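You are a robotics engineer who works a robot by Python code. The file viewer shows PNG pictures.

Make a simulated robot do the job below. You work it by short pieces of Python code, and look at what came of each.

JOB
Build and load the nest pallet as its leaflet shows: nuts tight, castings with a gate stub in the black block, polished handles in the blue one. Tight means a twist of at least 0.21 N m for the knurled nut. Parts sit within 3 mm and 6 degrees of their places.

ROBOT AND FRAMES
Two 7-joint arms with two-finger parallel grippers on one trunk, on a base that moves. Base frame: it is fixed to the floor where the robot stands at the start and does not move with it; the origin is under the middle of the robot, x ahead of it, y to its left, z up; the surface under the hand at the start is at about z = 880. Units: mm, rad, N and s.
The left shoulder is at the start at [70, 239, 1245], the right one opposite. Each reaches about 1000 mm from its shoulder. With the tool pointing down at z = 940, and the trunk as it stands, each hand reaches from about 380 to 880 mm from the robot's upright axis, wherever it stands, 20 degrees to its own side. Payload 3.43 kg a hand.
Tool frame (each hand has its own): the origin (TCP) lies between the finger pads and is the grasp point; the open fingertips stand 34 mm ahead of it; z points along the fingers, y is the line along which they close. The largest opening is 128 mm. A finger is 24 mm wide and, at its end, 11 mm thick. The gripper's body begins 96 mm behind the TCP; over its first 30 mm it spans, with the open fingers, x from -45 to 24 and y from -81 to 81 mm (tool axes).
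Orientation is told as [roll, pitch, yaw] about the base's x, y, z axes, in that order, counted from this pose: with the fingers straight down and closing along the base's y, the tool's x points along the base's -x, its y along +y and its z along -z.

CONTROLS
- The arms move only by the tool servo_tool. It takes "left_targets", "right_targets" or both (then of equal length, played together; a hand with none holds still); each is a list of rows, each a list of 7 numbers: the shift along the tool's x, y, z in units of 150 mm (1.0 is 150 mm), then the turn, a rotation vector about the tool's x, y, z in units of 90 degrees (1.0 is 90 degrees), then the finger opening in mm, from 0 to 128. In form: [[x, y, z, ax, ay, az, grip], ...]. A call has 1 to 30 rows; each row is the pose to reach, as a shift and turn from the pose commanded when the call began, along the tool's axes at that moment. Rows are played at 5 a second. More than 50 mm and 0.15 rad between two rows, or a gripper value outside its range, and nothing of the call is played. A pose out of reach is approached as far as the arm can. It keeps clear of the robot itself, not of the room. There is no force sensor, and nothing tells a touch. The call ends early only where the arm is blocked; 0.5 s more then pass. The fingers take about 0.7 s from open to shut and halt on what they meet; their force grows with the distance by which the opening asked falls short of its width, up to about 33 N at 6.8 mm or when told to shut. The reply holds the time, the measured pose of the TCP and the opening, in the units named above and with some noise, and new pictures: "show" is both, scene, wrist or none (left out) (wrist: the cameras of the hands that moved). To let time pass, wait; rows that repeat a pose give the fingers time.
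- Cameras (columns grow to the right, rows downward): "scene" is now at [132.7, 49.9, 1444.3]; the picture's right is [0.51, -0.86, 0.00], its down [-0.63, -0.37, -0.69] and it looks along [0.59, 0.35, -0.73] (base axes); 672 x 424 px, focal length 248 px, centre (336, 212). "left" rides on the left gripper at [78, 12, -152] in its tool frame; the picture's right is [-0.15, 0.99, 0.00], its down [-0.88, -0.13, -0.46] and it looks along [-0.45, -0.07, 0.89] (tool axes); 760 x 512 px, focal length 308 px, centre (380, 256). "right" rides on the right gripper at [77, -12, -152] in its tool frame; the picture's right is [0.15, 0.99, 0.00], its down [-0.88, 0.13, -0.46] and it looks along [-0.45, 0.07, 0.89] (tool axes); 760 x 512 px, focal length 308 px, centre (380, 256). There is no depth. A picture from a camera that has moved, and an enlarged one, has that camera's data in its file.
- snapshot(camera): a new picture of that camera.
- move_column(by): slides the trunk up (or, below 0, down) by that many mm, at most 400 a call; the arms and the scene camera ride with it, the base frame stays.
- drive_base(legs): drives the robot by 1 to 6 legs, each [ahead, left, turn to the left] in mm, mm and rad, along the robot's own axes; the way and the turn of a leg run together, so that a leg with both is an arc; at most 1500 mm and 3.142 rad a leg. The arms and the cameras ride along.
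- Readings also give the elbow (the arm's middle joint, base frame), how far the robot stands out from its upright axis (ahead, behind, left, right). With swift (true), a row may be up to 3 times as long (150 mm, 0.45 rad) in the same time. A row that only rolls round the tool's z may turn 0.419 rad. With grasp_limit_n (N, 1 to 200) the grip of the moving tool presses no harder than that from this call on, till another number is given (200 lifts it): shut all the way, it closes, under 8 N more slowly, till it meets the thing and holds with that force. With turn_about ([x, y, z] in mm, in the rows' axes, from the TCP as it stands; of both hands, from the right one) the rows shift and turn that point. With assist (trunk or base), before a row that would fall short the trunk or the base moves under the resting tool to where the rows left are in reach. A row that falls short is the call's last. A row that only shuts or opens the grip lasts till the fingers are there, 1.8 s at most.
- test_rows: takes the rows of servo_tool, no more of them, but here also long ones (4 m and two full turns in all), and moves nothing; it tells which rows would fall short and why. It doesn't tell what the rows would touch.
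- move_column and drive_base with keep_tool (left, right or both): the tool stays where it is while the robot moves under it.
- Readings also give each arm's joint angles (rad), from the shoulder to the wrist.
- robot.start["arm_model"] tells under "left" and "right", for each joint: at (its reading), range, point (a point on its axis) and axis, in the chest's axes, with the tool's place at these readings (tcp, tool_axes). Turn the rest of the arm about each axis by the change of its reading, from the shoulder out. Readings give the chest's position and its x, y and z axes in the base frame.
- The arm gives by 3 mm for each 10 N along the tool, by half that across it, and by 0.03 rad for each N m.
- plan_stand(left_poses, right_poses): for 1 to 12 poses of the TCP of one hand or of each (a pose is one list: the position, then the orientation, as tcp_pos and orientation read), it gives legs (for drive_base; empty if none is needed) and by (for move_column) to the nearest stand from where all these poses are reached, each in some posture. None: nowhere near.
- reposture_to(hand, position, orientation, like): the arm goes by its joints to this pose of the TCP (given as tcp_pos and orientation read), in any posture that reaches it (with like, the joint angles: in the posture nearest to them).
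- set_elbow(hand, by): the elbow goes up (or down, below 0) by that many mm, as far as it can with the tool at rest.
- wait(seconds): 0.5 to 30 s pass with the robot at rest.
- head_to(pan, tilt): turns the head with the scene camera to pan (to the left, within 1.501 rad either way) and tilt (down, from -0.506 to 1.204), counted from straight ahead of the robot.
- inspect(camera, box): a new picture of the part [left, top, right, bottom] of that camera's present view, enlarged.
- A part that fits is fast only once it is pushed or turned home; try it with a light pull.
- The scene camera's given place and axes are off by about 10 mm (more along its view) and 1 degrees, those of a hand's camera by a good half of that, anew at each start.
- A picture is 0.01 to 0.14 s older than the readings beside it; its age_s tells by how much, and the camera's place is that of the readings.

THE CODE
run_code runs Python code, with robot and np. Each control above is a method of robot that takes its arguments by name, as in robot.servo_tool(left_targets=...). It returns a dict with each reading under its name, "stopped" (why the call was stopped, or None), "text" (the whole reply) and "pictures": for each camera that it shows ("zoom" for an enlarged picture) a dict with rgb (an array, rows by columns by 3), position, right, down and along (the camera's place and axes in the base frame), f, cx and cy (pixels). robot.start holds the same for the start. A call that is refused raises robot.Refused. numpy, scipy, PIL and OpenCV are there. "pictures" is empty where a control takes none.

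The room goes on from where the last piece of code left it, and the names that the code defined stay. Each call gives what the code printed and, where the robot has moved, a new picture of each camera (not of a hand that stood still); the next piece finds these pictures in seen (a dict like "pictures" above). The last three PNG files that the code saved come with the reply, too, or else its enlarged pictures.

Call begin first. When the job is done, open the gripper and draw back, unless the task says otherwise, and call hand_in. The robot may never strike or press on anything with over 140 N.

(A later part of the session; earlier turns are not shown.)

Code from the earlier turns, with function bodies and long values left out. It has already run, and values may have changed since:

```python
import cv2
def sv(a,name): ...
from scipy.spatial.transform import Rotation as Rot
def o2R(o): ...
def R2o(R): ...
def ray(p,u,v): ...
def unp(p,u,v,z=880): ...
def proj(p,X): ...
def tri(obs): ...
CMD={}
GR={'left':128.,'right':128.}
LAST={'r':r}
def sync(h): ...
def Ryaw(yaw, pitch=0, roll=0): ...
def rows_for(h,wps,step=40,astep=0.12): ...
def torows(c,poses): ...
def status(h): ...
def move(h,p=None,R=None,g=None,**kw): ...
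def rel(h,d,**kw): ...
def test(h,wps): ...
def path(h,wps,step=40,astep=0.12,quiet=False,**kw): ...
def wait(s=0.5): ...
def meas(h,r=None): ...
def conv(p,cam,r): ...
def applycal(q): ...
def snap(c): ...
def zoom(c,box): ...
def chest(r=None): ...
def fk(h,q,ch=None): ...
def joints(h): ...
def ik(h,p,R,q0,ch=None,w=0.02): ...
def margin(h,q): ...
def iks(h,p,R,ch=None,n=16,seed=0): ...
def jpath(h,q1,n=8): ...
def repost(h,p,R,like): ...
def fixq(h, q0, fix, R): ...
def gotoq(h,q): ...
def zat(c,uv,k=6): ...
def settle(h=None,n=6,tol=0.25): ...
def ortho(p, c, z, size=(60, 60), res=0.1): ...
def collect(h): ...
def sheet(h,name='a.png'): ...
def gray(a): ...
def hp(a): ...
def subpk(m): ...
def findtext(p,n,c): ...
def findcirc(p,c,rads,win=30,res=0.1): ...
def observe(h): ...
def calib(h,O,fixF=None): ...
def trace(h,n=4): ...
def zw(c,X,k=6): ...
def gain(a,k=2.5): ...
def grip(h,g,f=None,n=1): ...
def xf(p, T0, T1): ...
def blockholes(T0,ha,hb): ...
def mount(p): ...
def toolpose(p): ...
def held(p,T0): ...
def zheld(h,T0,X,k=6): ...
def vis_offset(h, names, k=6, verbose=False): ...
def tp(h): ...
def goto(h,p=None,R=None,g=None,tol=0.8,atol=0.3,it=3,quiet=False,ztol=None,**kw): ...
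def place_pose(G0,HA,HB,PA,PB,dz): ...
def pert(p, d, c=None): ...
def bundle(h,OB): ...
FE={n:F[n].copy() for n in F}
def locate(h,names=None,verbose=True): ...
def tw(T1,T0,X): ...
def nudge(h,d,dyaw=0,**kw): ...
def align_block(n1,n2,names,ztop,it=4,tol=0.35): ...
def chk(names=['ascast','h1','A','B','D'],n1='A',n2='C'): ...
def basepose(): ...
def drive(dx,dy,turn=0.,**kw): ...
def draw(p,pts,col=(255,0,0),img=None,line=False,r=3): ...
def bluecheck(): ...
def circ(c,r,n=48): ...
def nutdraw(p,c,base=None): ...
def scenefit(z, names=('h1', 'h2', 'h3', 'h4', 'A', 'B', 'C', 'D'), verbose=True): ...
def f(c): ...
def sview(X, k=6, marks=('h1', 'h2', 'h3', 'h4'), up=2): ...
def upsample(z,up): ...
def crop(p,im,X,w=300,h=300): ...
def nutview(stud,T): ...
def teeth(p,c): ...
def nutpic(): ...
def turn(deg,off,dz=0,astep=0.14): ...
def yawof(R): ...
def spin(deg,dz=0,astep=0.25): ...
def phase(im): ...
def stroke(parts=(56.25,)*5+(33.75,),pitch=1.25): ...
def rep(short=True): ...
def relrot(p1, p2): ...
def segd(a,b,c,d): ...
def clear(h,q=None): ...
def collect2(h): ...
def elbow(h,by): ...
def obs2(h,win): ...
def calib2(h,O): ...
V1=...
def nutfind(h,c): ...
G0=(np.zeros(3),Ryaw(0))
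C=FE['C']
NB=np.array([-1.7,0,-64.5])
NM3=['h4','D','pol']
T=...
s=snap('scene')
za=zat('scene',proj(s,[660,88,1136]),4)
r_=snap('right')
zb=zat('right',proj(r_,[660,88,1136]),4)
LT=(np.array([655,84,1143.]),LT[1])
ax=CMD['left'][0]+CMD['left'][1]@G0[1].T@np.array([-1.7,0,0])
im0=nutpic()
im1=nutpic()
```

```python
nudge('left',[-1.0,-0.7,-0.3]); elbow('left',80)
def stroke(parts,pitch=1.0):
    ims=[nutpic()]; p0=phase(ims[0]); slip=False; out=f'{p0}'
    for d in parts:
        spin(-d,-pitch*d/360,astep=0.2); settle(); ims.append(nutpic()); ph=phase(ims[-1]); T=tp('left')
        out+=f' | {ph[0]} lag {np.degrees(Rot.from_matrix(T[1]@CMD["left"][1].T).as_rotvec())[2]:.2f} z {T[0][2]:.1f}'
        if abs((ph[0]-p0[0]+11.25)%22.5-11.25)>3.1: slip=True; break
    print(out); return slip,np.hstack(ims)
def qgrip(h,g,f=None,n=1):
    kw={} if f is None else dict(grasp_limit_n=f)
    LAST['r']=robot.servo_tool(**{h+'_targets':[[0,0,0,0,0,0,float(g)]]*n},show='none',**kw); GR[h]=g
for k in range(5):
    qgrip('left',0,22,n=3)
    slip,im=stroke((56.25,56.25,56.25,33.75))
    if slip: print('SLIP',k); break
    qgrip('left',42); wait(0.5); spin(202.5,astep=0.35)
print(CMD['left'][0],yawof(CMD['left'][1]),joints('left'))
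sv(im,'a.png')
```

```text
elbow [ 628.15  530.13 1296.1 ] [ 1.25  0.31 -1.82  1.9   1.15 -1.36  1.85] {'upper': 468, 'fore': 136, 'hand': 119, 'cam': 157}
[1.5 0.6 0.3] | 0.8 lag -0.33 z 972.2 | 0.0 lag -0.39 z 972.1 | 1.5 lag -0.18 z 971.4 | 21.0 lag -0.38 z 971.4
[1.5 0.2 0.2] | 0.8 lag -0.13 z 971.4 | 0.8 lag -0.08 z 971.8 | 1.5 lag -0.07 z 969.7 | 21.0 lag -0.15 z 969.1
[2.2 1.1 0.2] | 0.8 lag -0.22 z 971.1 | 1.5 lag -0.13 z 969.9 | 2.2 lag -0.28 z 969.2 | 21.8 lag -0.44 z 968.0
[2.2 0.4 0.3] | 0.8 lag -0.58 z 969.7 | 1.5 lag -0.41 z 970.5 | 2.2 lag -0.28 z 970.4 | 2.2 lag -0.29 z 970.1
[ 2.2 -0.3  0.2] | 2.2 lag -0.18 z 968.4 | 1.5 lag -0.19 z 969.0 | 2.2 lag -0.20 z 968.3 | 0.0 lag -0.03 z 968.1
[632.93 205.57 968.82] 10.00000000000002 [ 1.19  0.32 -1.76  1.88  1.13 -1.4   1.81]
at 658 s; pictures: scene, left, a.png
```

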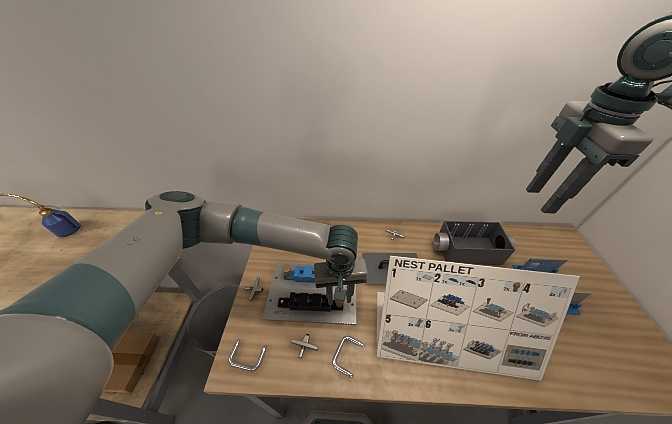

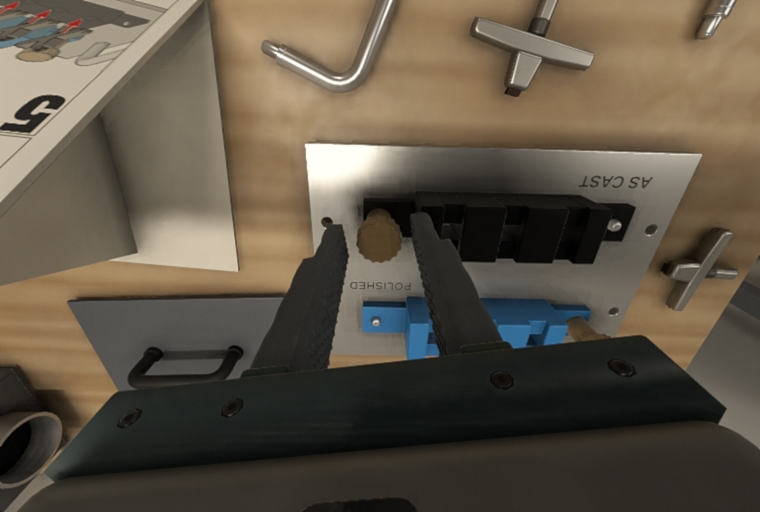

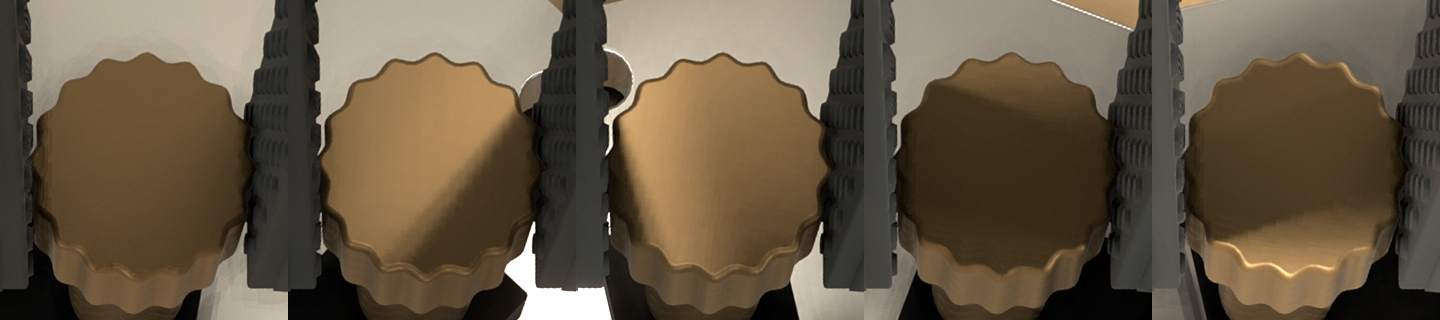

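```python
for k in range(4):
    qgrip('left',0,22,n=3)
    slip,im=stroke((56.25,56.25,56.25,33.75))
    if slip: print('SLIP',k); break
    qgrip('left',42); wait(0.5); spin(202.5,astep=0.35)
print(CMD['left'][0],yawof(CMD['left'][1]),joints('left'))
sv(im,'a.png')
```

```text
[2.2 0.1 0.2] | 3.0 lag -0.32 z 969.0 | 1.5 lag -0.25 z 967.8 | 3.0 lag -0.13 z 967.9 | 2.2 lag -0.25 z 967.3
[3.  0.4 0.3] | 2.2 lag -0.16 z 967.0 | 1.5 lag -0.18 z 966.7 | 0.8 lag 0.23 z 968.5 | 21.0 lag 0.05 z 967.4
SLIP 1
[632.93 205.57 967.7 ] 167.5 [ 1.54  0.17 -2.21  1.89  1.29 -0.98 -1.55]
at 682 s; pictures: scene, left, a.png
```

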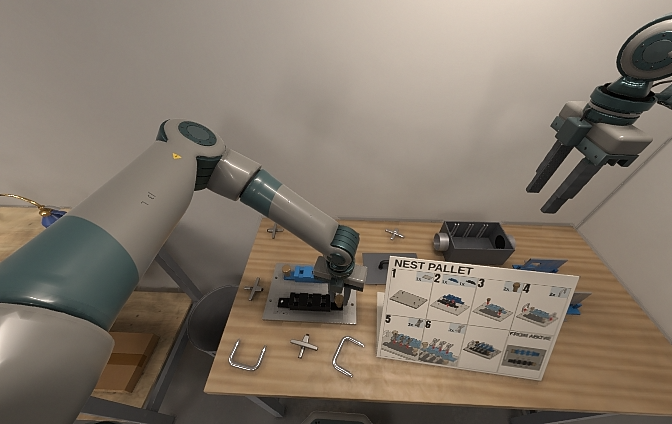

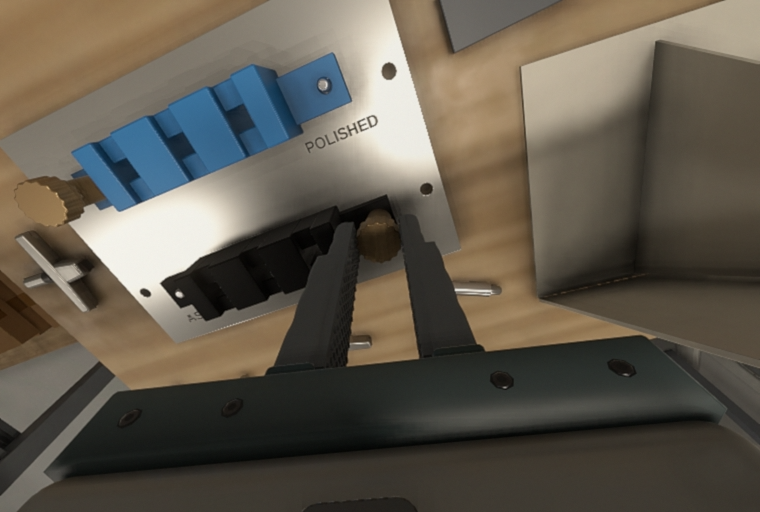

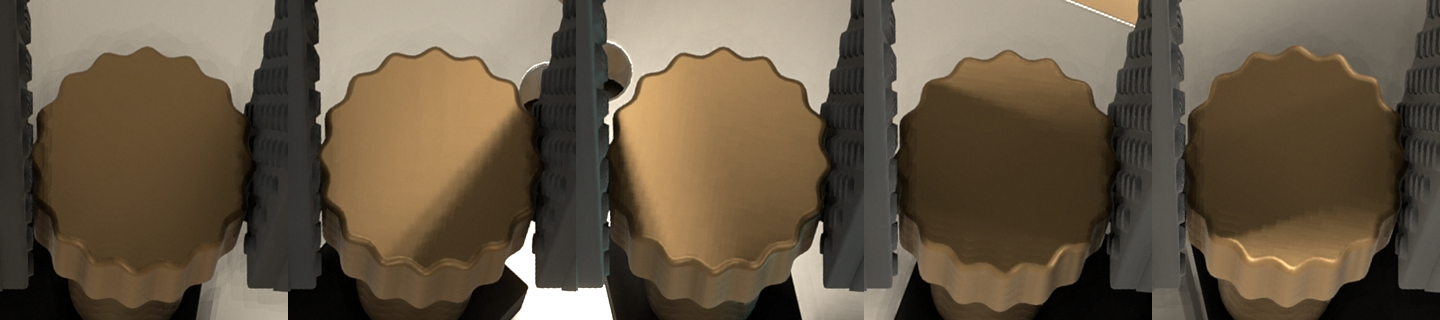

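```python
qgrip('left',42); wait(0.5); spin(135,astep=0.35); spin(-5,astep=0.05); settle(); rep(); print('free')
qgrip('left',0,200,n=3); wait(0.5)
ims=[nutpic()]; print(phase(ims[0]))
for d in (3,5,5,5,5,5,8,8,8):
    spin(-d,0,astep=0.05); settle(); rep(); ims.append(nutpic()); print('read',(yawof(meas('left')[1])-yawof(CMD['left'][1])).round(2),phase(ims[-1]))
sv(np.hstack(ims[1::2]),'a.png')
```

```text
yaw -62.5 cmdz 967.7 cam [633.4 204.3 968.6] rot 0.09 gap 42.8 j7 0.62 free
[18.8 -0.3  0.2]
yaw -65.5 cmdz 967.7 cam [633.4 203.9 968.1] rot 0.51 gap 27.3 j7 0.579 read 0.47 [18.8 -0.3  0.2]
yaw -70.5 cmdz 967.7 cam [632.9 203.9 967.2] rot 0.33 gap 27.3 j7 0.492 read 0.37 [16.5 -0.3  0.2]
yaw -75.5 cmdz 967.7 cam [633.8 204.2 967.8] rot 0.51 gap 27.2 j7 0.408 read 0.5 [14.2 -0.7  0.1]
yaw -80.5 cmdz 967.7 cam [633.3 204.1 967.7] rot 0.68 gap 27.2 j7 0.326 read 0.63 [12.  -0.8  0.3]
yaw -85.5 cmdz 967.7 cam [633.9 204.3 967.3] rot 0.53 gap 27.1 j7 0.244 read 0.53 [12.8 -0.6  0.1]
yaw -90.5 cmdz 967.7 cam [634.3 204.4 967.3] rot 0.57 gap 27.6 j7 0.162 read 0.43 [ 7.5 -0.2  0.2]
yaw -98.5 cmdz 967.7 cam [633.5 203.8 968.1] rot 0.71 gap 27.0 j7 0.033 read 0.52 [ 0.8 -0.6  0.4]
yaw -106.5 cmdz 967.7 cam [633.2 204.9 967. ] rot 0.52 gap 27.3 j7 -0.105 read 0.56 [15.8  0.4  0.4]
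yaw -114.5 cmdz 967.7 cam [633.7 204.3 967.4] rot 0.18 gap 27.3 j7 -0.241 read 0.19 [ 9.  -0.8  0.2]
at 702 s; pictures: scene, left, a.png
```

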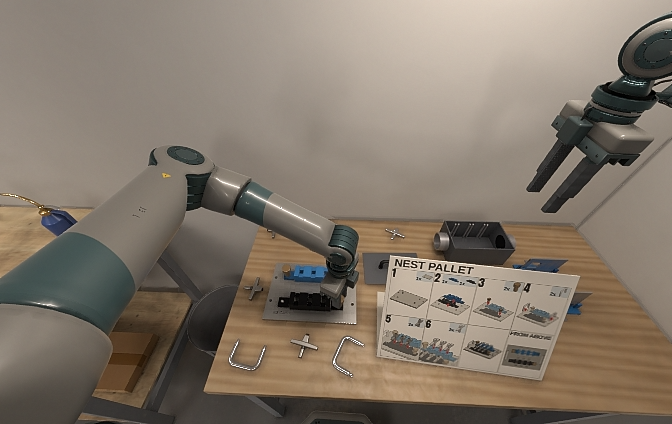

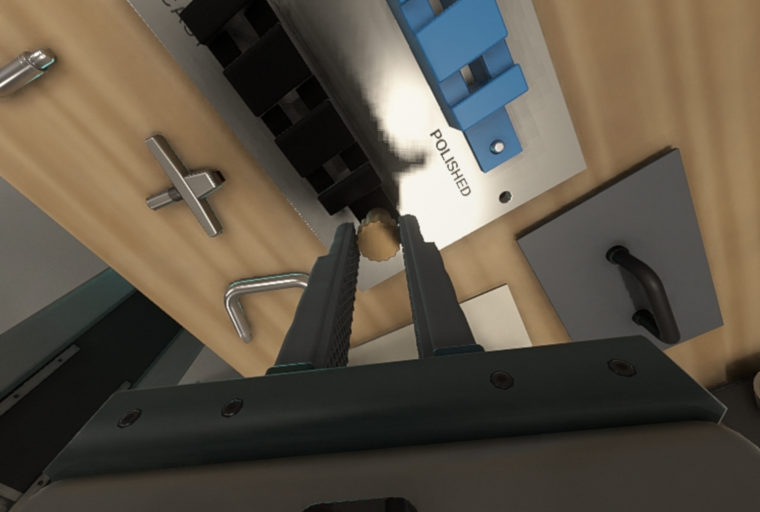

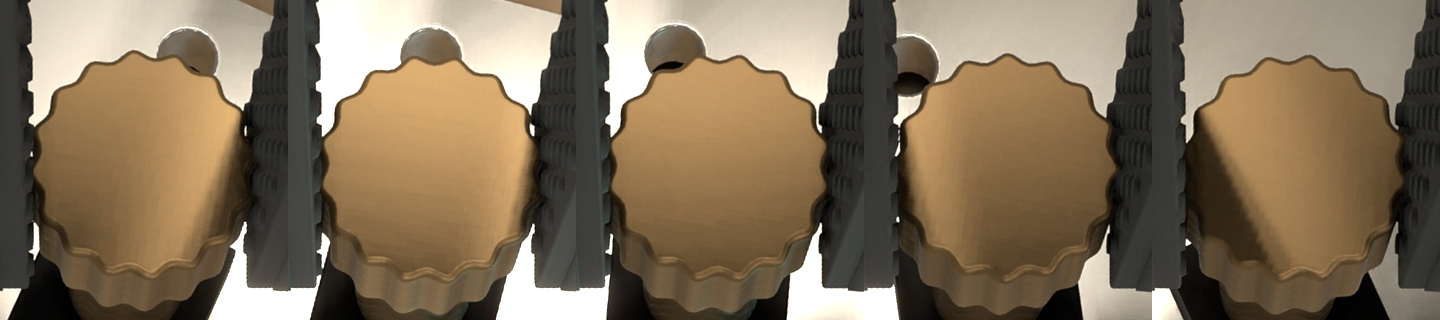

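```python
grip('left',44); rel('left',[0,0,60],step=15)
move('left',[680,310,1040],Ryaw(-90),100); settle()
T=locate('left',['pol','h1','h2','h3','h4','A','D'])
move('left',[530,300,1010],Ryaw(-90)); settle(); print(joints('left'))
u1=zw('left',[500,165,887],3.2); k1=zw('left',[520,295,887],3.5)
move('left',[540,440,1000],Ryaw(-170)); settle(); print(joints('left'))
u2=zw('left',[480,455,887],3)
move('left',[500,400,1000],Ryaw(-90)); settle(); print(joints('left'))
u3=zw('left',[480,455,887],2.3); k2=zw('left',[520,295,887],3.5)
sv(np.vstack([np.hstack([u1['rgb'],k1['rgb']]),np.hstack([u2['rgb'],u3['rgb']])]),'a.png')
```

```text
left pos [633.56 203.21 968.5 ] rpy [   0.      0.06 -114.65] gap 44.4 | err [ 0.63 -2.36  0.8 ] [ 0.05 -0.02 -0.15]
left pos [ 634.2   204.47 1027.7 ] rpy [   0.11    0.06 -114.65] gap 44.4 | err [ 1.26 -1.1   0.  ] [ 0.   -0.13 -0.15]
left pos [ 678.25  308.36 1038.4 ] rpy [  0.11   0.   -90.07] gap 100.3 | err [-1.75 -1.64 -1.6 ] [-0.   -0.11 -0.07]
 pol[ 0.2 -1.6]0.81 h1[-0.5 -1.2]0.71 h2[-0.2 -0.8]0.71 h3[ 0.3 -2. ]0.45X h4[ 0.3 -1.9]0.82 A[ 0.5 -0.8]0.69 D[ 0.3 -2.3]0.69 
  corr [-0.17 -0.62  0.96] [-0.07 -0.    0.09] res [ 0.1 -0.1 -0.1  0.4 -0.2 -0.1 -0.   0.   0.8 -0.5  0.   0.5]
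left pos [ 526.13  297.8  1007.7 ] rpy [  0.23   0.   -90.18] gap 100.3 | err [-3.87 -2.2  -2.3 ] [-0.   -0.23 -0.18]
[ 1.41  0.48 -2.07  2.34  1.04 -1.28  0.41]
left pos [ 540.03  436.67 1001.3 ] rpy [  -0.06   -0.11 -169.94] gap 100.3 | err [ 0.03 -3.33  1.3 ] [0.04 0.12 0.06]
[ 1.49  0.87 -2.2   2.37  1.01 -1.16 -1.32]
left pos [ 498.87  399.72 1000.4 ] rpy [  0.17   0.29 -89.95] gap 100.3 | err [-1.13 -0.28  0.4 ] [ 0.29 -0.17  0.05]
[ 1.19  0.84 -1.91  2.46  0.92 -1.41  0.15]
at 717 s; pictures: scene, left, a.png
```

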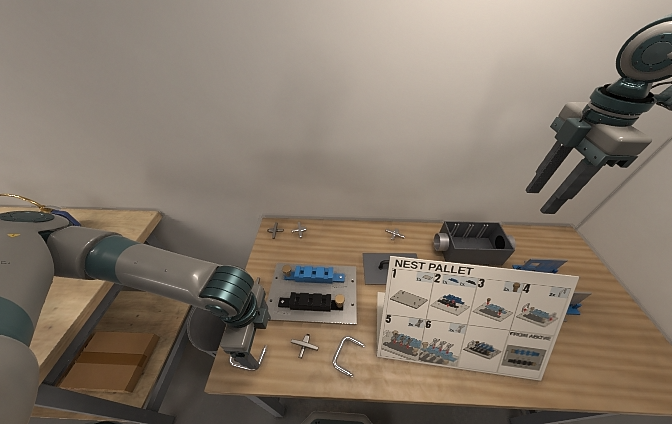

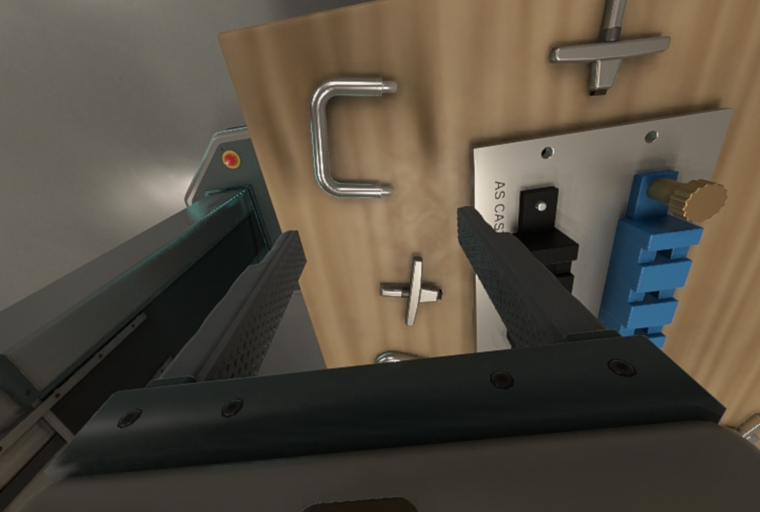

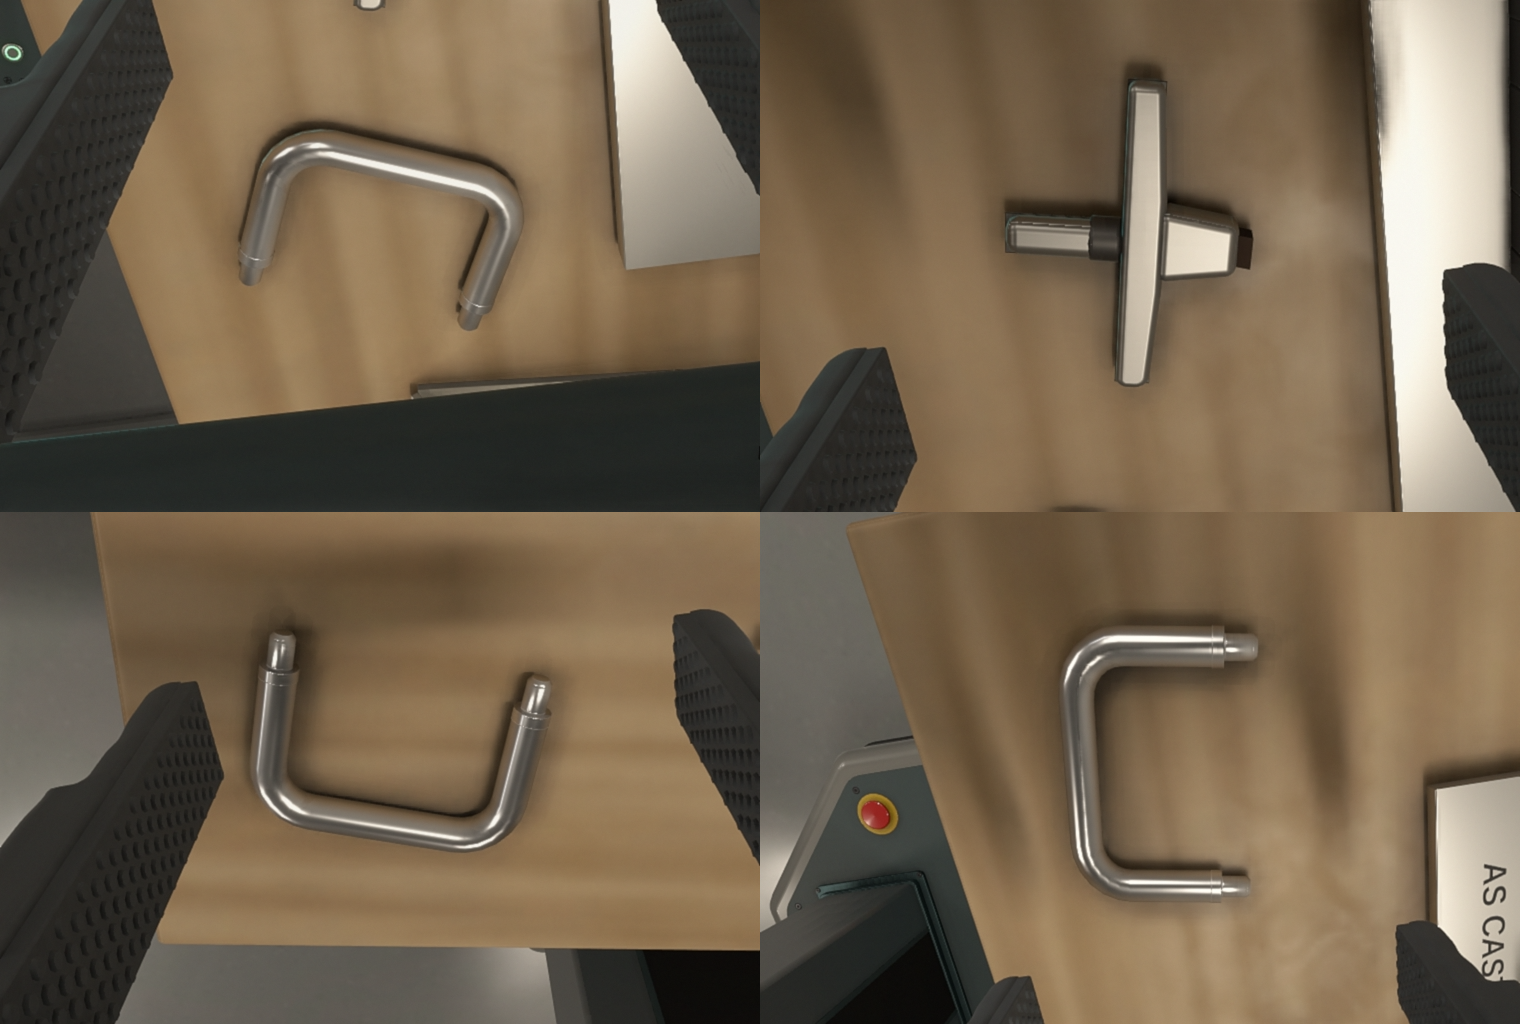

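```python
def gortho(p,c,z,size=(120,120),res=0.2,g=1.0,stepmm=10):
    o=gain(ortho(p,c,z,size,res),g).copy(); H,W=o.shape[:2]
    for X in np.arange(np.ceil((c[0]-size[0]/2)/stepmm)*stepmm,c[0]+size[0]/2,stepmm):
        v=int(round((c[0]-X)/res+(H-1)/2)); cv2.putText(o,f'{X:.0f}',(0,v+4),0,0.38,(255,255,0),1)
        for Y in np.arange(np.ceil((c[1]-size[1]/2)/stepmm)*stepmm,c[1]+size[1]/2,stepmm):
            u=int(round((c[1]-Y)/res+(W-1)/2)); cv2.circle(o,(u,v),1,(255,0,0),-1)
            if v>H-stepmm/res-1: cv2.putText(o,f'{Y:.0f}',(u-12,H-3),0,0.38,(255,255,0),1)
    return o
sv(np.vstack([np.hstack([gortho(u2,[480,455],887),gortho(u3,[480,455],887),gortho(u1,[500,165],887)]),np.hstack([gortho(k1,[520,295],890),gortho(k2,[520,295],890),gortho(k2,[520,295],884)])]),'a.png')
```

```text
at 717 s; pictures: a.png
```

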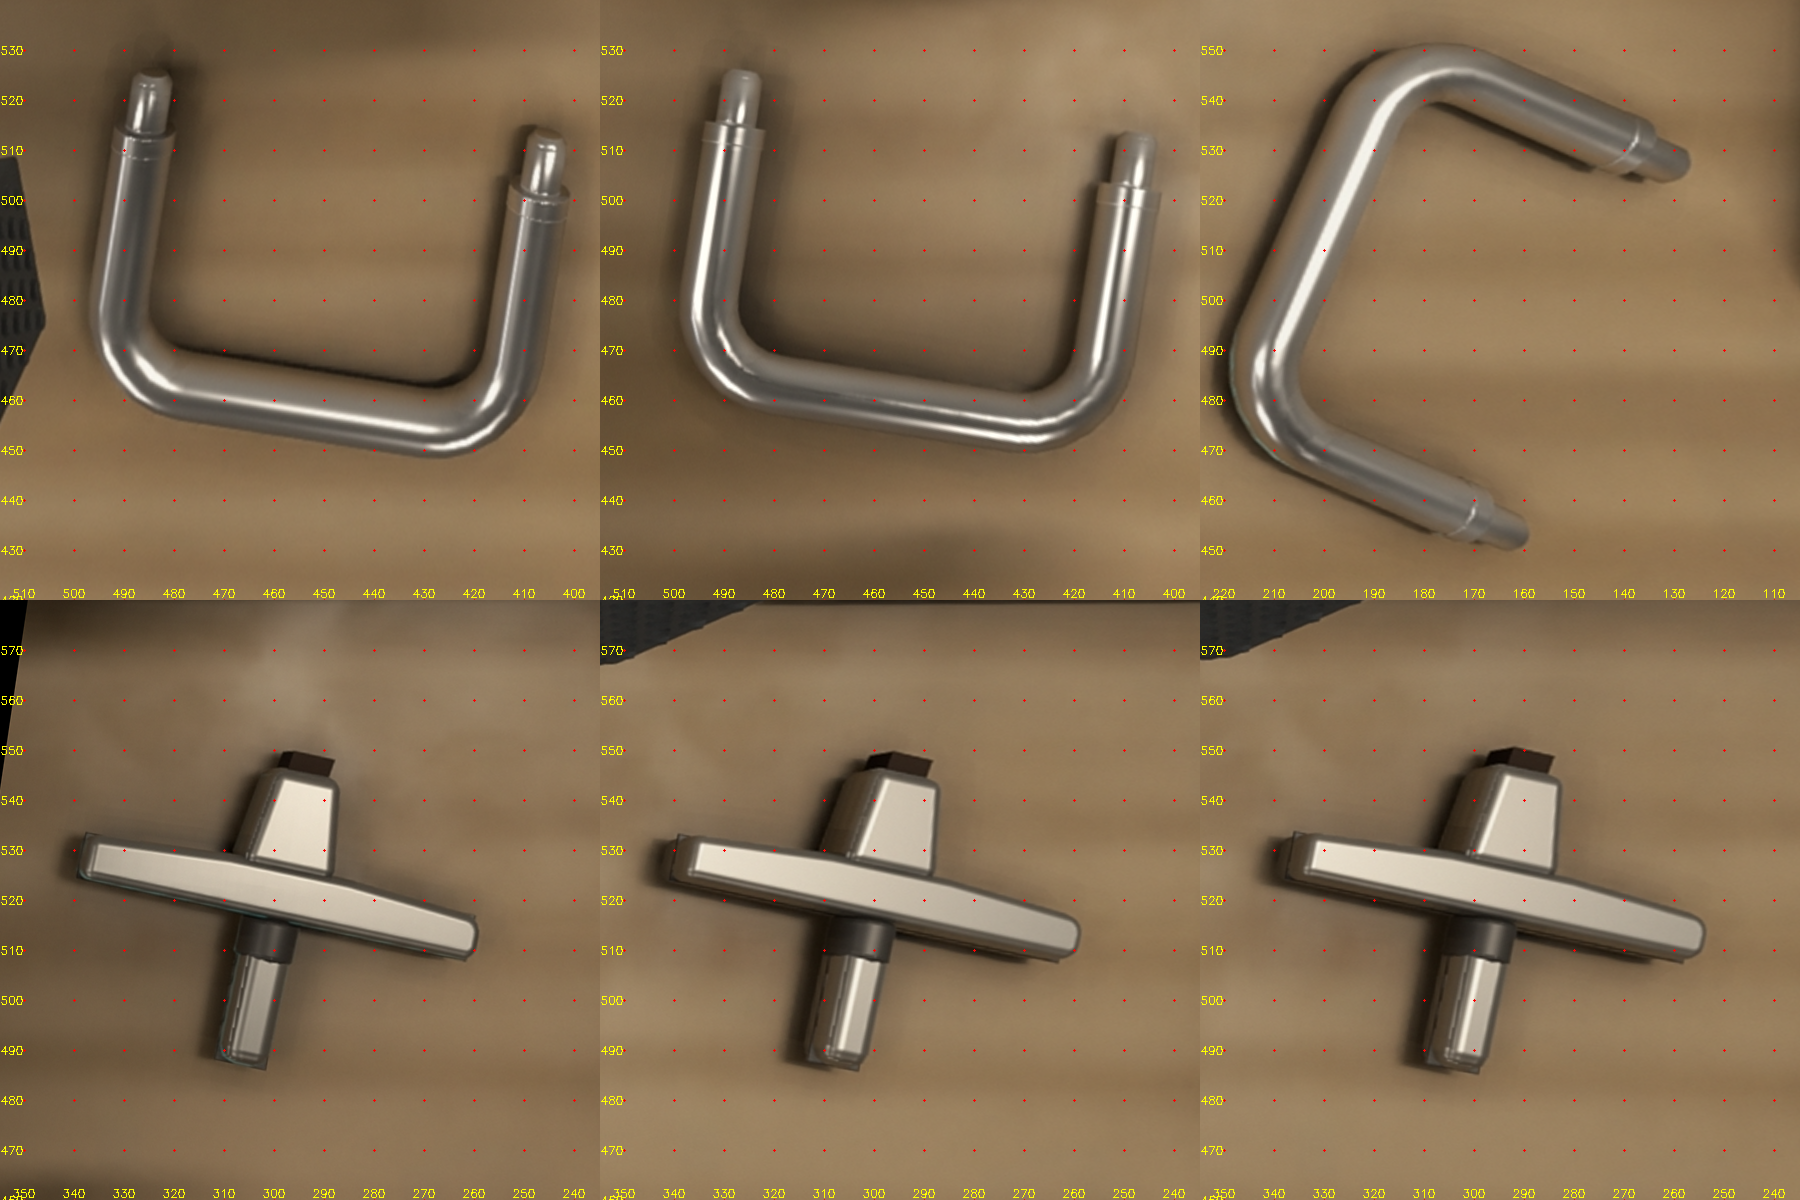

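```python
def boxpts(x,y,z,st=6):
    ax=[np.linspace(a,b,max(2,int(np.ceil((b-a)/st))+1)) for a,b in (x,y,z)]
    G=np.stack(np.meshgrid(*ax,indexing='ij'),-1).reshape(-1,3)
    on=np.zeros(len(G),bool)
    for i,(a,b) in enumerate((x,y,z)): on|=np.isclose(G[:,i],a)|np.isclose(G[:,i],b)
    return G[on]
def grippts(g,h='left'):
    P={}
    P['tip']=np.vstack([boxpts((-12,12),sorted((s*g/2,s*(g/2+11))),(14,34),2) for s in (-1,1)])
    P['finger']=np.vstack([boxpts((-13,13),sorted((s*g/2,s*(g/2+20))),(-96,14),4) for s in (-1,1)])
    P['rail']=np.vstack([boxpts((-45,24),(-82,82),(-165,-96),6)]+[boxpts((-20,20),sorted((s*g/2,s*(g/2+24))),(-110,-88),6) for s in (-1,1)])
    t=np.linspace(0,2*np.pi,24,endpoint=False)
    P['wrist']=np.vstack([np.stack([52*np.cos(t),52*np.sin(t),np.full(24,z)],1) for z in np.arange(-290,-160,10)]+[boxpts((-72,-40),(-25,25),(-215,-160),8)])
    u=np.random.default_rng(0).normal(size=(300,3)); u/=np.linalg.norm(u,axis=1)[:,None]
    P['cam']=u*33+[83,12 if h=='left' else -12,-163]
    return P
def sdbox(c,half,yaw=0,R=None):
    M=Rot.from_euler('z',np.radians(yaw)).as_matrix() if R is None else R; c=np.array(c,float); half=np.array(half,float)
    def f(P):
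        q=np.abs((P-c)@M)-half; return np.linalg.norm(np.maximum(q,0),axis=1)+np.minimum(q.max(1),0)
    return f
def sdcyl(c,r,z0,z1):
    def f(P):
        q=np.stack([np.linalg.norm(P[:,:2]-np.array(c[:2]),axis=1)-r,np.abs(P[:,2]-(z0+z1)/2)-(z1-z0)/2],1); return np.linalg.norm(np.maximum(q,0),axis=1)+np.minimum(q.max(1),0)
    return f
lu=np.array([653-502,0,1144.5-885.]); ll=np.linalg.norm(lu); lu/=ll; lw=np.array([0.1,0.995,0]); lw=lw-lu*(lw@lu); lw/=np.linalg.norm(lw); ln=np.cross(lu,lw)
OBS=dict(table=sdbox([705,-100,860],[303,645,21],1.2),plate=sdbox([680,292.3,888],[97,142,6.5],0.4),
 black=sdbox([632.8,292,912],[20,62.5,17.5],0.4),blue=sdbox([727.3,292.6,912],[20,62.5,17.5],0.4),
 earsK=sdbox([632.8,292,901],[14,101,7.5],0.4),earsB=sdbox([727.3,292.6,901],[14,101,7.5],0.4),
 nutB=sdcyl(FE['B'],14,904,947.5),nutC=sdcyl(FE['C'],14,904,947.5),wall=sdbox([1114,0,1000],[100,2000,1000]),
 leaflet=sdbox(np.array([577.5,91,1015])-lw*213,[ll/2,213,3],R=np.stack([lu,lw,ln],1)),lfoot=sdbox([577,-122,884],[97,213,4],-5.5),
 lid=sdbox([773,22,903],[65,95,23]),box=sdbox([880,-262,927],[68,135,47]),rack=sdbox([728,-470,935],[80,70,55]),
 c3=sdbox([683,490,888],[42,33,7]),c4=sdbox([519,299,888],[33,42,7]),c1=sdbox([927,461,888],[45,35,7]),c2=sdbox([935,370,888],[45,35,7]))
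def gaps(p,R,g,h='left',skip=(),lim=25):
    out=[]
    for n,P in grippts(g,h).items():
        W=P@R.T+np.array(p,float)
        for o,f in OBS.items():
            if o in skip: continue
            d=f(W).min()
            if d<lim: out.append((round(float(d),1),n,o))
    return sorted(out)
def hpick(tipc,ang,a=45,hc=22,clr=1.0,zt=881):
    d=np.array([np.cos(np.radians(ang)),np.sin(np.radians(ang)),0]); R=Ryaw(ang+180,a)
    Pc=np.r_[tipc,0]-d*(11+hc); Pc[2]=zt+clr+12*np.sin(np.radians(a))
    return Pc-R[:,2]*34,R
HL=(FE['h1']+FE['h2'])/2; HR=(FE['h3']+FE['h4'])/2
p2,R2=hpick([489.6,143.5],-113.5); print(p2,R2[:,2],gaps(p2,R2,110))
p1,R1=hpick([520,446],-8.5); print(p1,gaps(p1,R1,110))
Rp=Ryaw(-89.6,-45); pp=HL+[0,3.5,22]-Rp[:,2]*34; print(pp,gaps(pp,Rp,104))
def chs(bx,by,z): return (np.array([bx,by+4,z],float),np.eye(3))
for ch in (chs(170,185,1400),chs(60,185,1400),chs(0,185,1300),chs(-50,185,1250)):
    print(ch[0])
    for n,(p,R) in dict(p2=(p2,R2),p1=(p1,R1),pl=(pp,Rp)).items():
        Q=[q for q in iks('left',p,R,ch,n=14) if q[1]<1.5]
        for q in Q[:1]+[q for q in Q if np.sign(q[5])!=np.sign(Q[0][5])][:1]: print('  ',n,q,round(margin('left',q).min(),2),fk('left',q,ch)[2][3].round())
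```

```text
[512.35 195.81 914.53] [-0.28 -0.65 -0.71] [(1.0, 'tip', 'table'), (3.2, 'finger', 'plate'), (11.7, 'tip', 'plate'), (14.4, 'finger', 'table'), (19.0, 'finger', 'nutC'), (21.1, 'rail', 'black')]
[463.58 454.43 914.53] [(1.0, 'tip', 'table'), (14.4, 'finger', 'table')]
[678.93 448.31 940.37] [(13.3, 'tip', 'plate'), (21.4, 'tip', 'nutB')]
[ 170.  189. 1400.]
   p2 [ 0.84  0.67 -1.6   2.    1.42 -0.78  2.27] 0.52 [ 500.  667. 1164.]
   p2 [ 1.12  0.62 -1.97  2.   -1.63  0.5  -0.82] 0.52 [ 559.  651. 1231.]
   p1 [-0.77  0.53 -0.19  2.46 -0.11 -0.86 -2.64] 0.06 [   2.  639. 1111.]
   p1 [-0.77  0.02  0.18  2.46 -2.78  0.94 -0.3 ] 0.06 [ -37.  442. 1070.]
   pl [ 0.9   1.06 -1.45  1.68 -1.1   0.79  1.74] 0.83 [ 425.  783. 1257.]
   pl [ 0.22  0.61 -0.17  1.68  1.41 -1.57 -1.27] 0.44 [ 346.  666. 1063.]
[  60.  189. 1400.]
   p2 [ 0.89  0.58 -1.47  1.69 -1.45  0.92 -1.16] 0.82 [ 419.  634. 1167.]
   p2 [ 1.26  0.52 -2.04  1.69  2.12 -0.54  1.79] 0.53 [ 489.  614. 1270.]
   p1 [ 0.9   1.03 -2.08  2.34 -0.36 -1.25 -1.32] 0.17 [ 309.  778. 1239.]
   p1 [-0.38 -0.22  0.35  2.34 -2.79  1.25 -0.58] 0.08 [  0. 344. 998.]
   pl [ 1.12  0.85 -1.64  1.29 -0.84  0.9   1.54] 0.93 [ 401.  726. 1266.]
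   pl [ 0.54  0.56 -0.37  1.29  1.44 -1.53 -1.39] 0.48 [ 341.  645. 1101.]
[   0.  189. 1300.]
   p2 [ 1.13  0.58 -1.51  1.68  1.89 -0.98  2.01] 0.83 [ 407.  633. 1143.]
   p2 [ 1.26  0.57 -1.72  1.68 -1.11  0.85 -1.2 ] 0.83 [ 424.  631. 1184.]
   p1 [ 1.52  0.95 -2.47  2.47 -0.1  -1.25 -1.17] 0.04 [ 331.  762. 1265.]
   pl [ 1.27  0.81 -1.59  1.2  -0.85  1.07  1.65] 0.94 [ 371.  714. 1208.]
   pl [ 0.76  0.56 -0.42  1.2   1.48 -1.63 -1.31] 0.38 [ 345.  641. 1055.]
[ -50.  189. 1250.]
   p2 [ 1.23  0.54 -1.5   1.56 -1.14  1.07 -1.18] 0.94 [ 379.  618. 1126.]
   p2 [ 0.78  0.33 -0.71  1.56  1.5  -1.63  2.06] 0.37 [324. 545. 977.]
   p1 [ 1.11  1.12 -1.67  2.44  0.25 -1.21 -1.69] 0.07 [ 208.  797. 1154.]
   p1 [ 0.1   0.63 -0.27  2.44 -2.78  1.52  0.53] 0.07 [ 83. 671. 906.]
   pl [ 1.37  0.71 -1.61  1.   -0.8   1.2   1.63] 0.81 [ 355.  680. 1183.]
   pl [ 0.94  0.48 -0.41  1.    1.43 -1.71 -1.35] 0.3 [ 345.  613. 1049.]
at 717 s; pictures: none, as the robot has not moved
```

```python
ps,Rs=hpick([490,470],90); print(ps,gaps(ps,Rs,110,lim=40))
def seq(h,poses,q0,ch,n=6):
    q=np.array(q0,float); pp,Rp=poses[0]
    for p,R in poses:
        rv=Rot.from_matrix(Rp.T@R).as_rotvec(); mm=9
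        for s in np.linspace(0,1,n+1)[1:]:
            q,e=ik(h,pp+(np.array(p)-pp)*s,Rp@Rot.from_rotvec(rv*s).as_matrix(),q,ch); mm=min(mm,margin(h,q).min())
        print('  ',np.round(p),q,'err',round(e,1),'margin',round(mm,2),'elbow',fk(h,q,ch)[2][3].round()); pp,Rp=np.array(p,float),R
for ch in (chs(170,185,1400),chs(80,185,1400),chs(80,185,1300)):
    print(ch[0])
    seq('left',[(np.array([500,400,1000.]),Ryaw(-90)),(ps+[0,0,50],Rs),(ps,Rs),(ps+[100,0,100],Rs),(pp+[0,0,60],Rp),(pp,Rp)],[1.5,0.8,-2.0,2.3,1.0,-1.2,0.15],ch)
    pc,Rc=hpick([870,400],90,55)
    seq('left',[(np.array([800,400,1000.]),Ryaw(-90)),(pc,Rc),(np.array([650,330,1000.]),Ryaw(-90,-35))],[1.5,0.3,-1.9,1.3,1.5,-1.2,-0.5],ch)
```

```text
[490.   412.96 914.53] [(1.0, 'tip', 'table'), (14.4, 'finger', 'table'), (17.2, 'finger', 'plate'), (26.0, 'tip', 'plate')]
[ 170.  189. 1400.]
   [ 500.  400. 1000.] [ 1.77  0.57 -2.56  2.5   0.9  -0.94  0.5 ] err 1.1 margin 0.01 elbow [ 605.  640. 1450.]
   [490. 413. 965.] [ 1.57 -0.   -2.56  2.2   1.45 -1.41  0.65] err 0.0 margin 0.01 elbow [ 664.  405. 1374.]
   [490. 413. 915.] [ 1.44  0.03 -2.56  2.09  1.37 -1.46  0.62] err 0.0 margin 0.01 elbow [ 657.  420. 1319.]
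   [ 590.  413. 1015.] [ 1.71  0.12 -2.46  2.07  1.54 -1.48  0.31] err 0.0 margin 0.03 elbow [ 663.  457. 1436.]
   [ 679.  448. 1000.] [ 1.33  1.1  -1.91  1.79  2.25 -0.68 -1.43] err 0.0 margin 0.14 elbow [ 448.  794. 1339.]
   [679. 448. 940.] [ 1.2   1.04 -1.89  1.68  2.3  -0.64 -1.56] err 0.0 margin 0.56 elbow [ 459.  780. 1305.]
   [ 800.  400. 1000.] [ 1.51  0.6  -1.93  1.58  1.51 -1.17 -0.57] err 0.0 margin 0.63 elbow [ 605.  643. 1368.]
   [870. 339. 911.] [ 1.1  -0.3  -2.06  0.17  1.03 -1.63 -0.87] err 6.9 margin 0.1 elbow [ 586.  271. 1206.]
   [ 650.  330. 1000.] [ 1.1   0.1  -1.72  0.04  2.42 -1.95 -1.9 ] err 197.3 margin 0.01 elbow [ 616.  436. 1202.]
[  80.  189. 1400.]
   [ 500.  400. 1000.] [ 1.5   0.79 -2.04  2.27  1.18 -1.21 -0.01] err 0.0 margin 0.25 elbow [ 465.  710. 1366.]
   [490. 413. 965.] [ 1.42  0.28 -2.23  2.01  1.33 -1.77  0.3 ] err 0.0 margin 0.24 elbow [ 557.  518. 1320.]
   [490. 413. 915.] [ 1.34  0.25 -2.27  1.9   1.26 -1.72  0.28] err 0.0 margin 0.24 elbow [ 551.  509. 1286.]
   [ 590.  413. 1015.] [ 1.55  0.29 -2.18  1.82  1.39 -1.77  0.02] err 0.0 margin 0.24 elbow [ 563.  523. 1374.]
   [ 679.  448. 1000.] [ 1.13  0.95 -1.53  1.48  2.18 -0.93 -1.42] err 0.0 margin 0.42 elbow [ 395.  756. 1287.]
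   [679. 448. 940.] [ 1.04  0.89 -1.53  1.37  2.2  -0.9  -1.53] err 0.0 margin 0.67 elbow [ 400.  739. 1255.]
   [ 800.  400. 1000.] [ 1.46  0.45 -1.86  1.17  1.61 -1.22 -0.85] err 0.0 margin 0.71 elbow [ 541.  585. 1350.]
   [870. 339. 911.] [ 1.14 -0.26 -1.92  0.17  0.89 -1.45 -0.94] err 55.5 margin 0.14 elbow [ 510.  286. 1222.]
   [ 650.  330. 1000.] [ 1.18  0.09 -1.73  0.04  2.4  -1.82 -1.85] err 142.8 margin 0.01 elbow [ 541.  433. 1234.]
[  80.  189. 1300.]
   [ 500.  400. 1000.] [ 1.68  0.84 -1.93  2.36  1.42 -1.32 -0.04] err 0.0 margin 0.15 elbow [ 454.  723. 1325.]
   [490. 413. 965.] [ 1.62  0.3  -2.17  2.17  1.51 -1.81  0.32] err 0.0 margin 0.16 elbow [ 563.  527. 1304.]
   [490. 413. 915.] [ 1.53  0.28 -2.22  2.09  1.43 -1.77  0.32] err 0.0 margin 0.21 elbow [ 564.  519. 1267.]
   [ 590.  413. 1015.] [ 1.73  0.33 -2.13  1.93  1.54 -1.83  0.  ] err 0.0 margin 0.18 elbow [ 558.  536. 1352.]
   [ 679.  448. 1000.] [ 1.32  1.02 -1.57  1.61  2.2  -1.   -1.27] err 0.0 margin 0.34 elbow [ 389.  774. 1241.]
   [679. 448. 940.] [ 1.23  0.99 -1.59  1.54  2.2  -0.94 -1.37] err 0.0 margin 0.66 elbow [ 394.  765. 1214.]
   [ 800.  400. 1000.] [ 1.6   0.5  -1.82  1.26  1.67 -1.35 -0.82] err 0.0 margin 0.66 elbow [ 538.  602. 1306.]
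   [870. 339. 911.] [ 1.27 -0.28 -2.04  0.17  1.06 -1.6  -1.02] err 31.8 margin 0.12 elbow [ 527.  278. 1168.]
   [ 650.  330. 1000.] [ 1.33  0.07 -1.77  0.04  2.42 -1.99 -1.74] err 163.6 margin 0.01 elbow [ 562.  426. 1194.]
at 717 s; pictures: none, as the robot has not moved
```

```python
move('left',[640,430,1120],Ryaw(-90),50); move('right',[720,-200,1400])
r=robot.move_column(by=-60); LAST['r']=r
drive(-90,0)
print(chest()[0],joints('left'),joints('right'))
def vgrasp_pose(c,yaw,zt=881,clr=1.0): return np.array([c[0],c[1],zt+clr+34]),Ryaw(yaw)
p,R=vgrasp_pose([462.6,454.5],-98.5); print(gaps(p,R,34,lim=40))
goto('left',p+[0,0,50],R,34,tol=1.0); print(joints('left'))
z=zw('left',[485,450,887],2.4); sv(gortho(z,[480,455],887),'a.png')
```

```text
left pos [ 639.35  428.1  1120.3 ] rpy [ -0.11   0.23 -90.01] gap 50.1 | err [-0.65 -1.9   0.3 ] [ 0.23  0.11 -0.01]
right pos [ 720.62 -201.45 1398.4 ] rpy [-0.06 -0.29 89.9 ] gap 50.3 | err [ 0.62 -1.45 -1.6 ] [ 0.29 -0.06 -0.1 ]
base (array([ 78.  , 188.91]), np.float64(0.2291831180523295)) L [ 550.42  429.36 1060.4 ] R [ 631.2  -201.86 1336.85] out [622.0, 299.0, 627.0, 667.0]
[  81.35  188.84 1374.9 ] [ 1.52  0.89 -1.75  2.22  1.41 -1.42 -0.23] [ 2.3   1.   -2.04  1.77  1.97 -1.65 -0.87]
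[(1.0, 'tip', 'table'), (21.0, 'finger', 'table')]
left at [462.18 455.4  966.51] camerr [-0.42  0.9   0.51] [0.   0.16 0.21] readerr [ 1.62  0.79 -0.5 ] gap 34.1 it 0
[ 1.31  1.   -1.87  2.37  1.09 -1.33 -0.26]
at 729 s; pictures: scene, right, left, a.png
```

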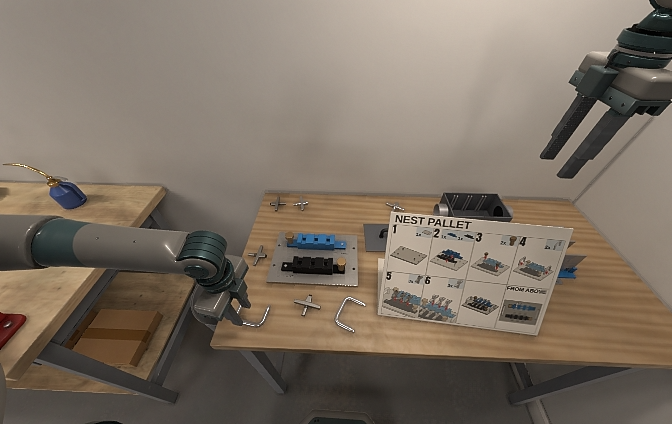

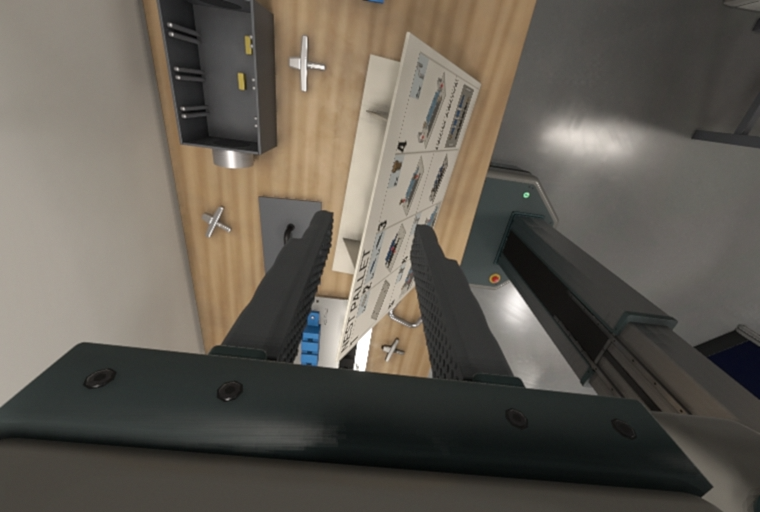

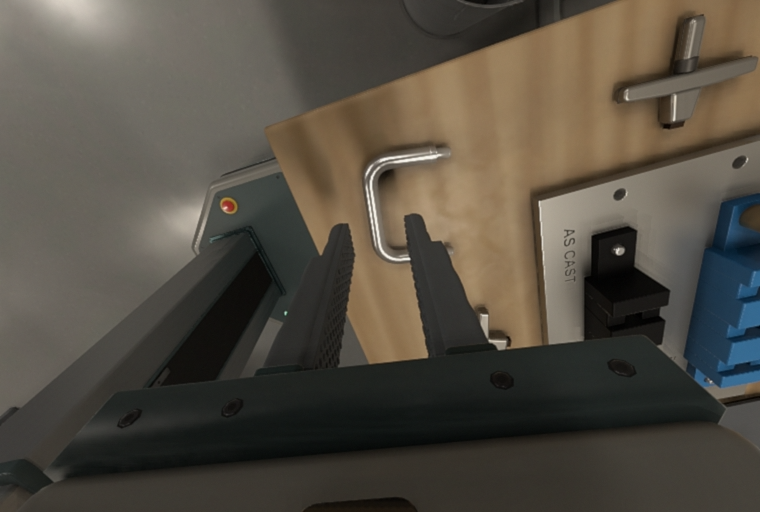

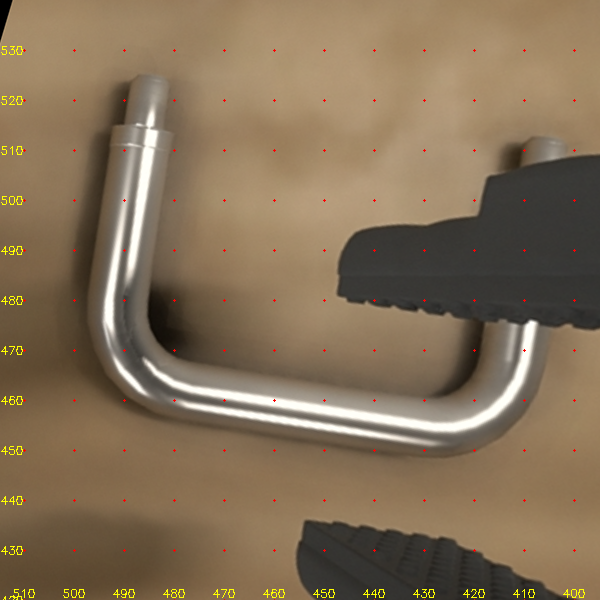

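```python
goto('left',[458.5,453,920],tol=0.7,step=10)
for i in range(7):
    nudge('left',[0,0,-1.2]); wait(0.5); print(CMD['left'][0][2].round(1),tp('left')[0].round(1),meas('left')[0].round(1))
```

```text
left at [459.09 452.67 920.91] camerr [ 0.59 -0.33  0.91] [ 0.   -0.34  0.26] readerr [-0.41  0.34  0.3 ] gap 34.1 it 3
918.8 [457.9 452.5 920.2] [457.6 451.5 919.4]
917.6 [459.5 453.2 918.6] [458.8 452.3 919. ]
916.4 [458.  451.8 917.3] [459.1 452.6 918.5]
915.2 [458.4 453.2 915.4] [458.2 452.7 916. ]
914.0 [458.3 454.7 914.6] [458.1 452.6 913.8]
912.8 [459.1 453.3 913. ] [458.6 452.6 913.5]
911.6 [459.3 453.6 914.1] [458.6 452.6 913.5]
at 741 s; pictures: scene, left
```

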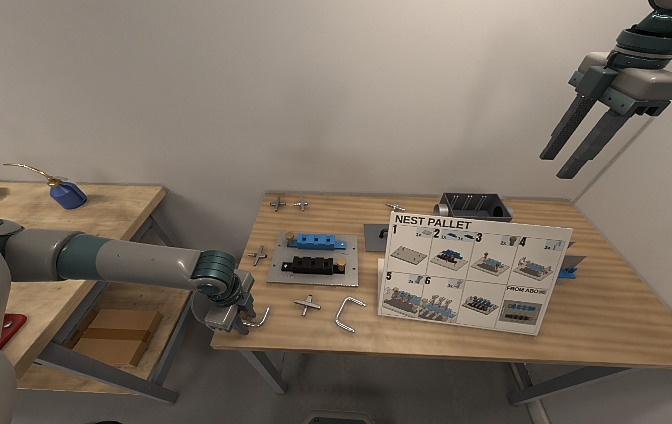

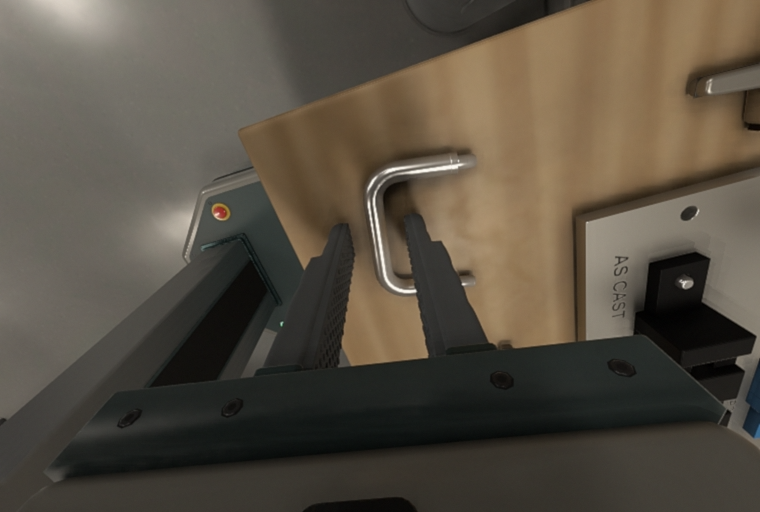

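```python
OBS['table']=sdbox([705,-100,859],[303,645,21],1.2)
nudge('left',[0,0,3.2]); wait(0.5); print(tp('left')[0])
grip('left',0,25,n=3)
rel('left',[0,0,14],step=4); wait(0.5); sv(snap('left')['rgb'],'a.png')
path('left',[([470,440,935],Ryaw(-60),None),([490,414,935],Ryaw(0),None)],step=8,astep=0.08)
goto('left',[490,414,920],tol=1.0,step=5)
nudge('left',[0,0,-5],step=2); settle(); print(tp('left')[0],joints('left'))
grip('left',34); rel('left',[0,0,60],step=15); move('left',[490,430,1000],Ryaw(-90),112); settle()
z=zw('left',[490,445,886],2.2); sv(gortho(z,[490,445],886),'b.png')
```

```text
[459.11 452.81 915.84]
left pos [459.25 451.79 915.6 ] rpy [  0.11   0.11 -98.2 ] gap 10.0 | err [ 0.75 -1.21  0.8 ] [ 0.1  -0.13  0.29]
left pos [458.34 451.89 929.6 ] rpy [  0.11   0.11 -98.2 ] gap 10.0 | err [-0.16 -1.11  0.8 ] [ 0.1  -0.13  0.29]
left pos [490.92 413.77 936.7 ] rpy [-0.06 -0.06  0.17] gap 10.0 | err [ 0.92 -0.23  1.7 ] [-0.06 -0.06  0.17]
left at [489.4  413.56 919.27] camerr [-0.6  -0.44 -0.73] [0.39 0.16 0.05] readerr [-0.82 -0.07 -1.  ] gap 10.0 it 3
[490.46 413.9  914.72] [ 1.03  0.86 -1.63  2.22  1.   -1.43  1.41]
left pos [489.5  412.98 913.8 ] rpy [0.34 0.23 0.06] gap 34.1 | err [-0.5  -1.02 -1.2 ] [0.34 0.23 0.06]
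left pos [489.88 414.44 973.1 ] rpy [0.34 0.23 0.06] gap 34.1 | err [-0.12  0.44 -1.9 ] [0.34 0.23 0.06]
left pos [488.67 429.4  998.3 ] rpy [ -0.23   0.52 -89.9 ] gap 112.2 | err [-1.33 -0.6  -1.7 ] [0.52 0.23 0.1 ]
at 764 s; pictures: scene, left, a.png, b.png
```

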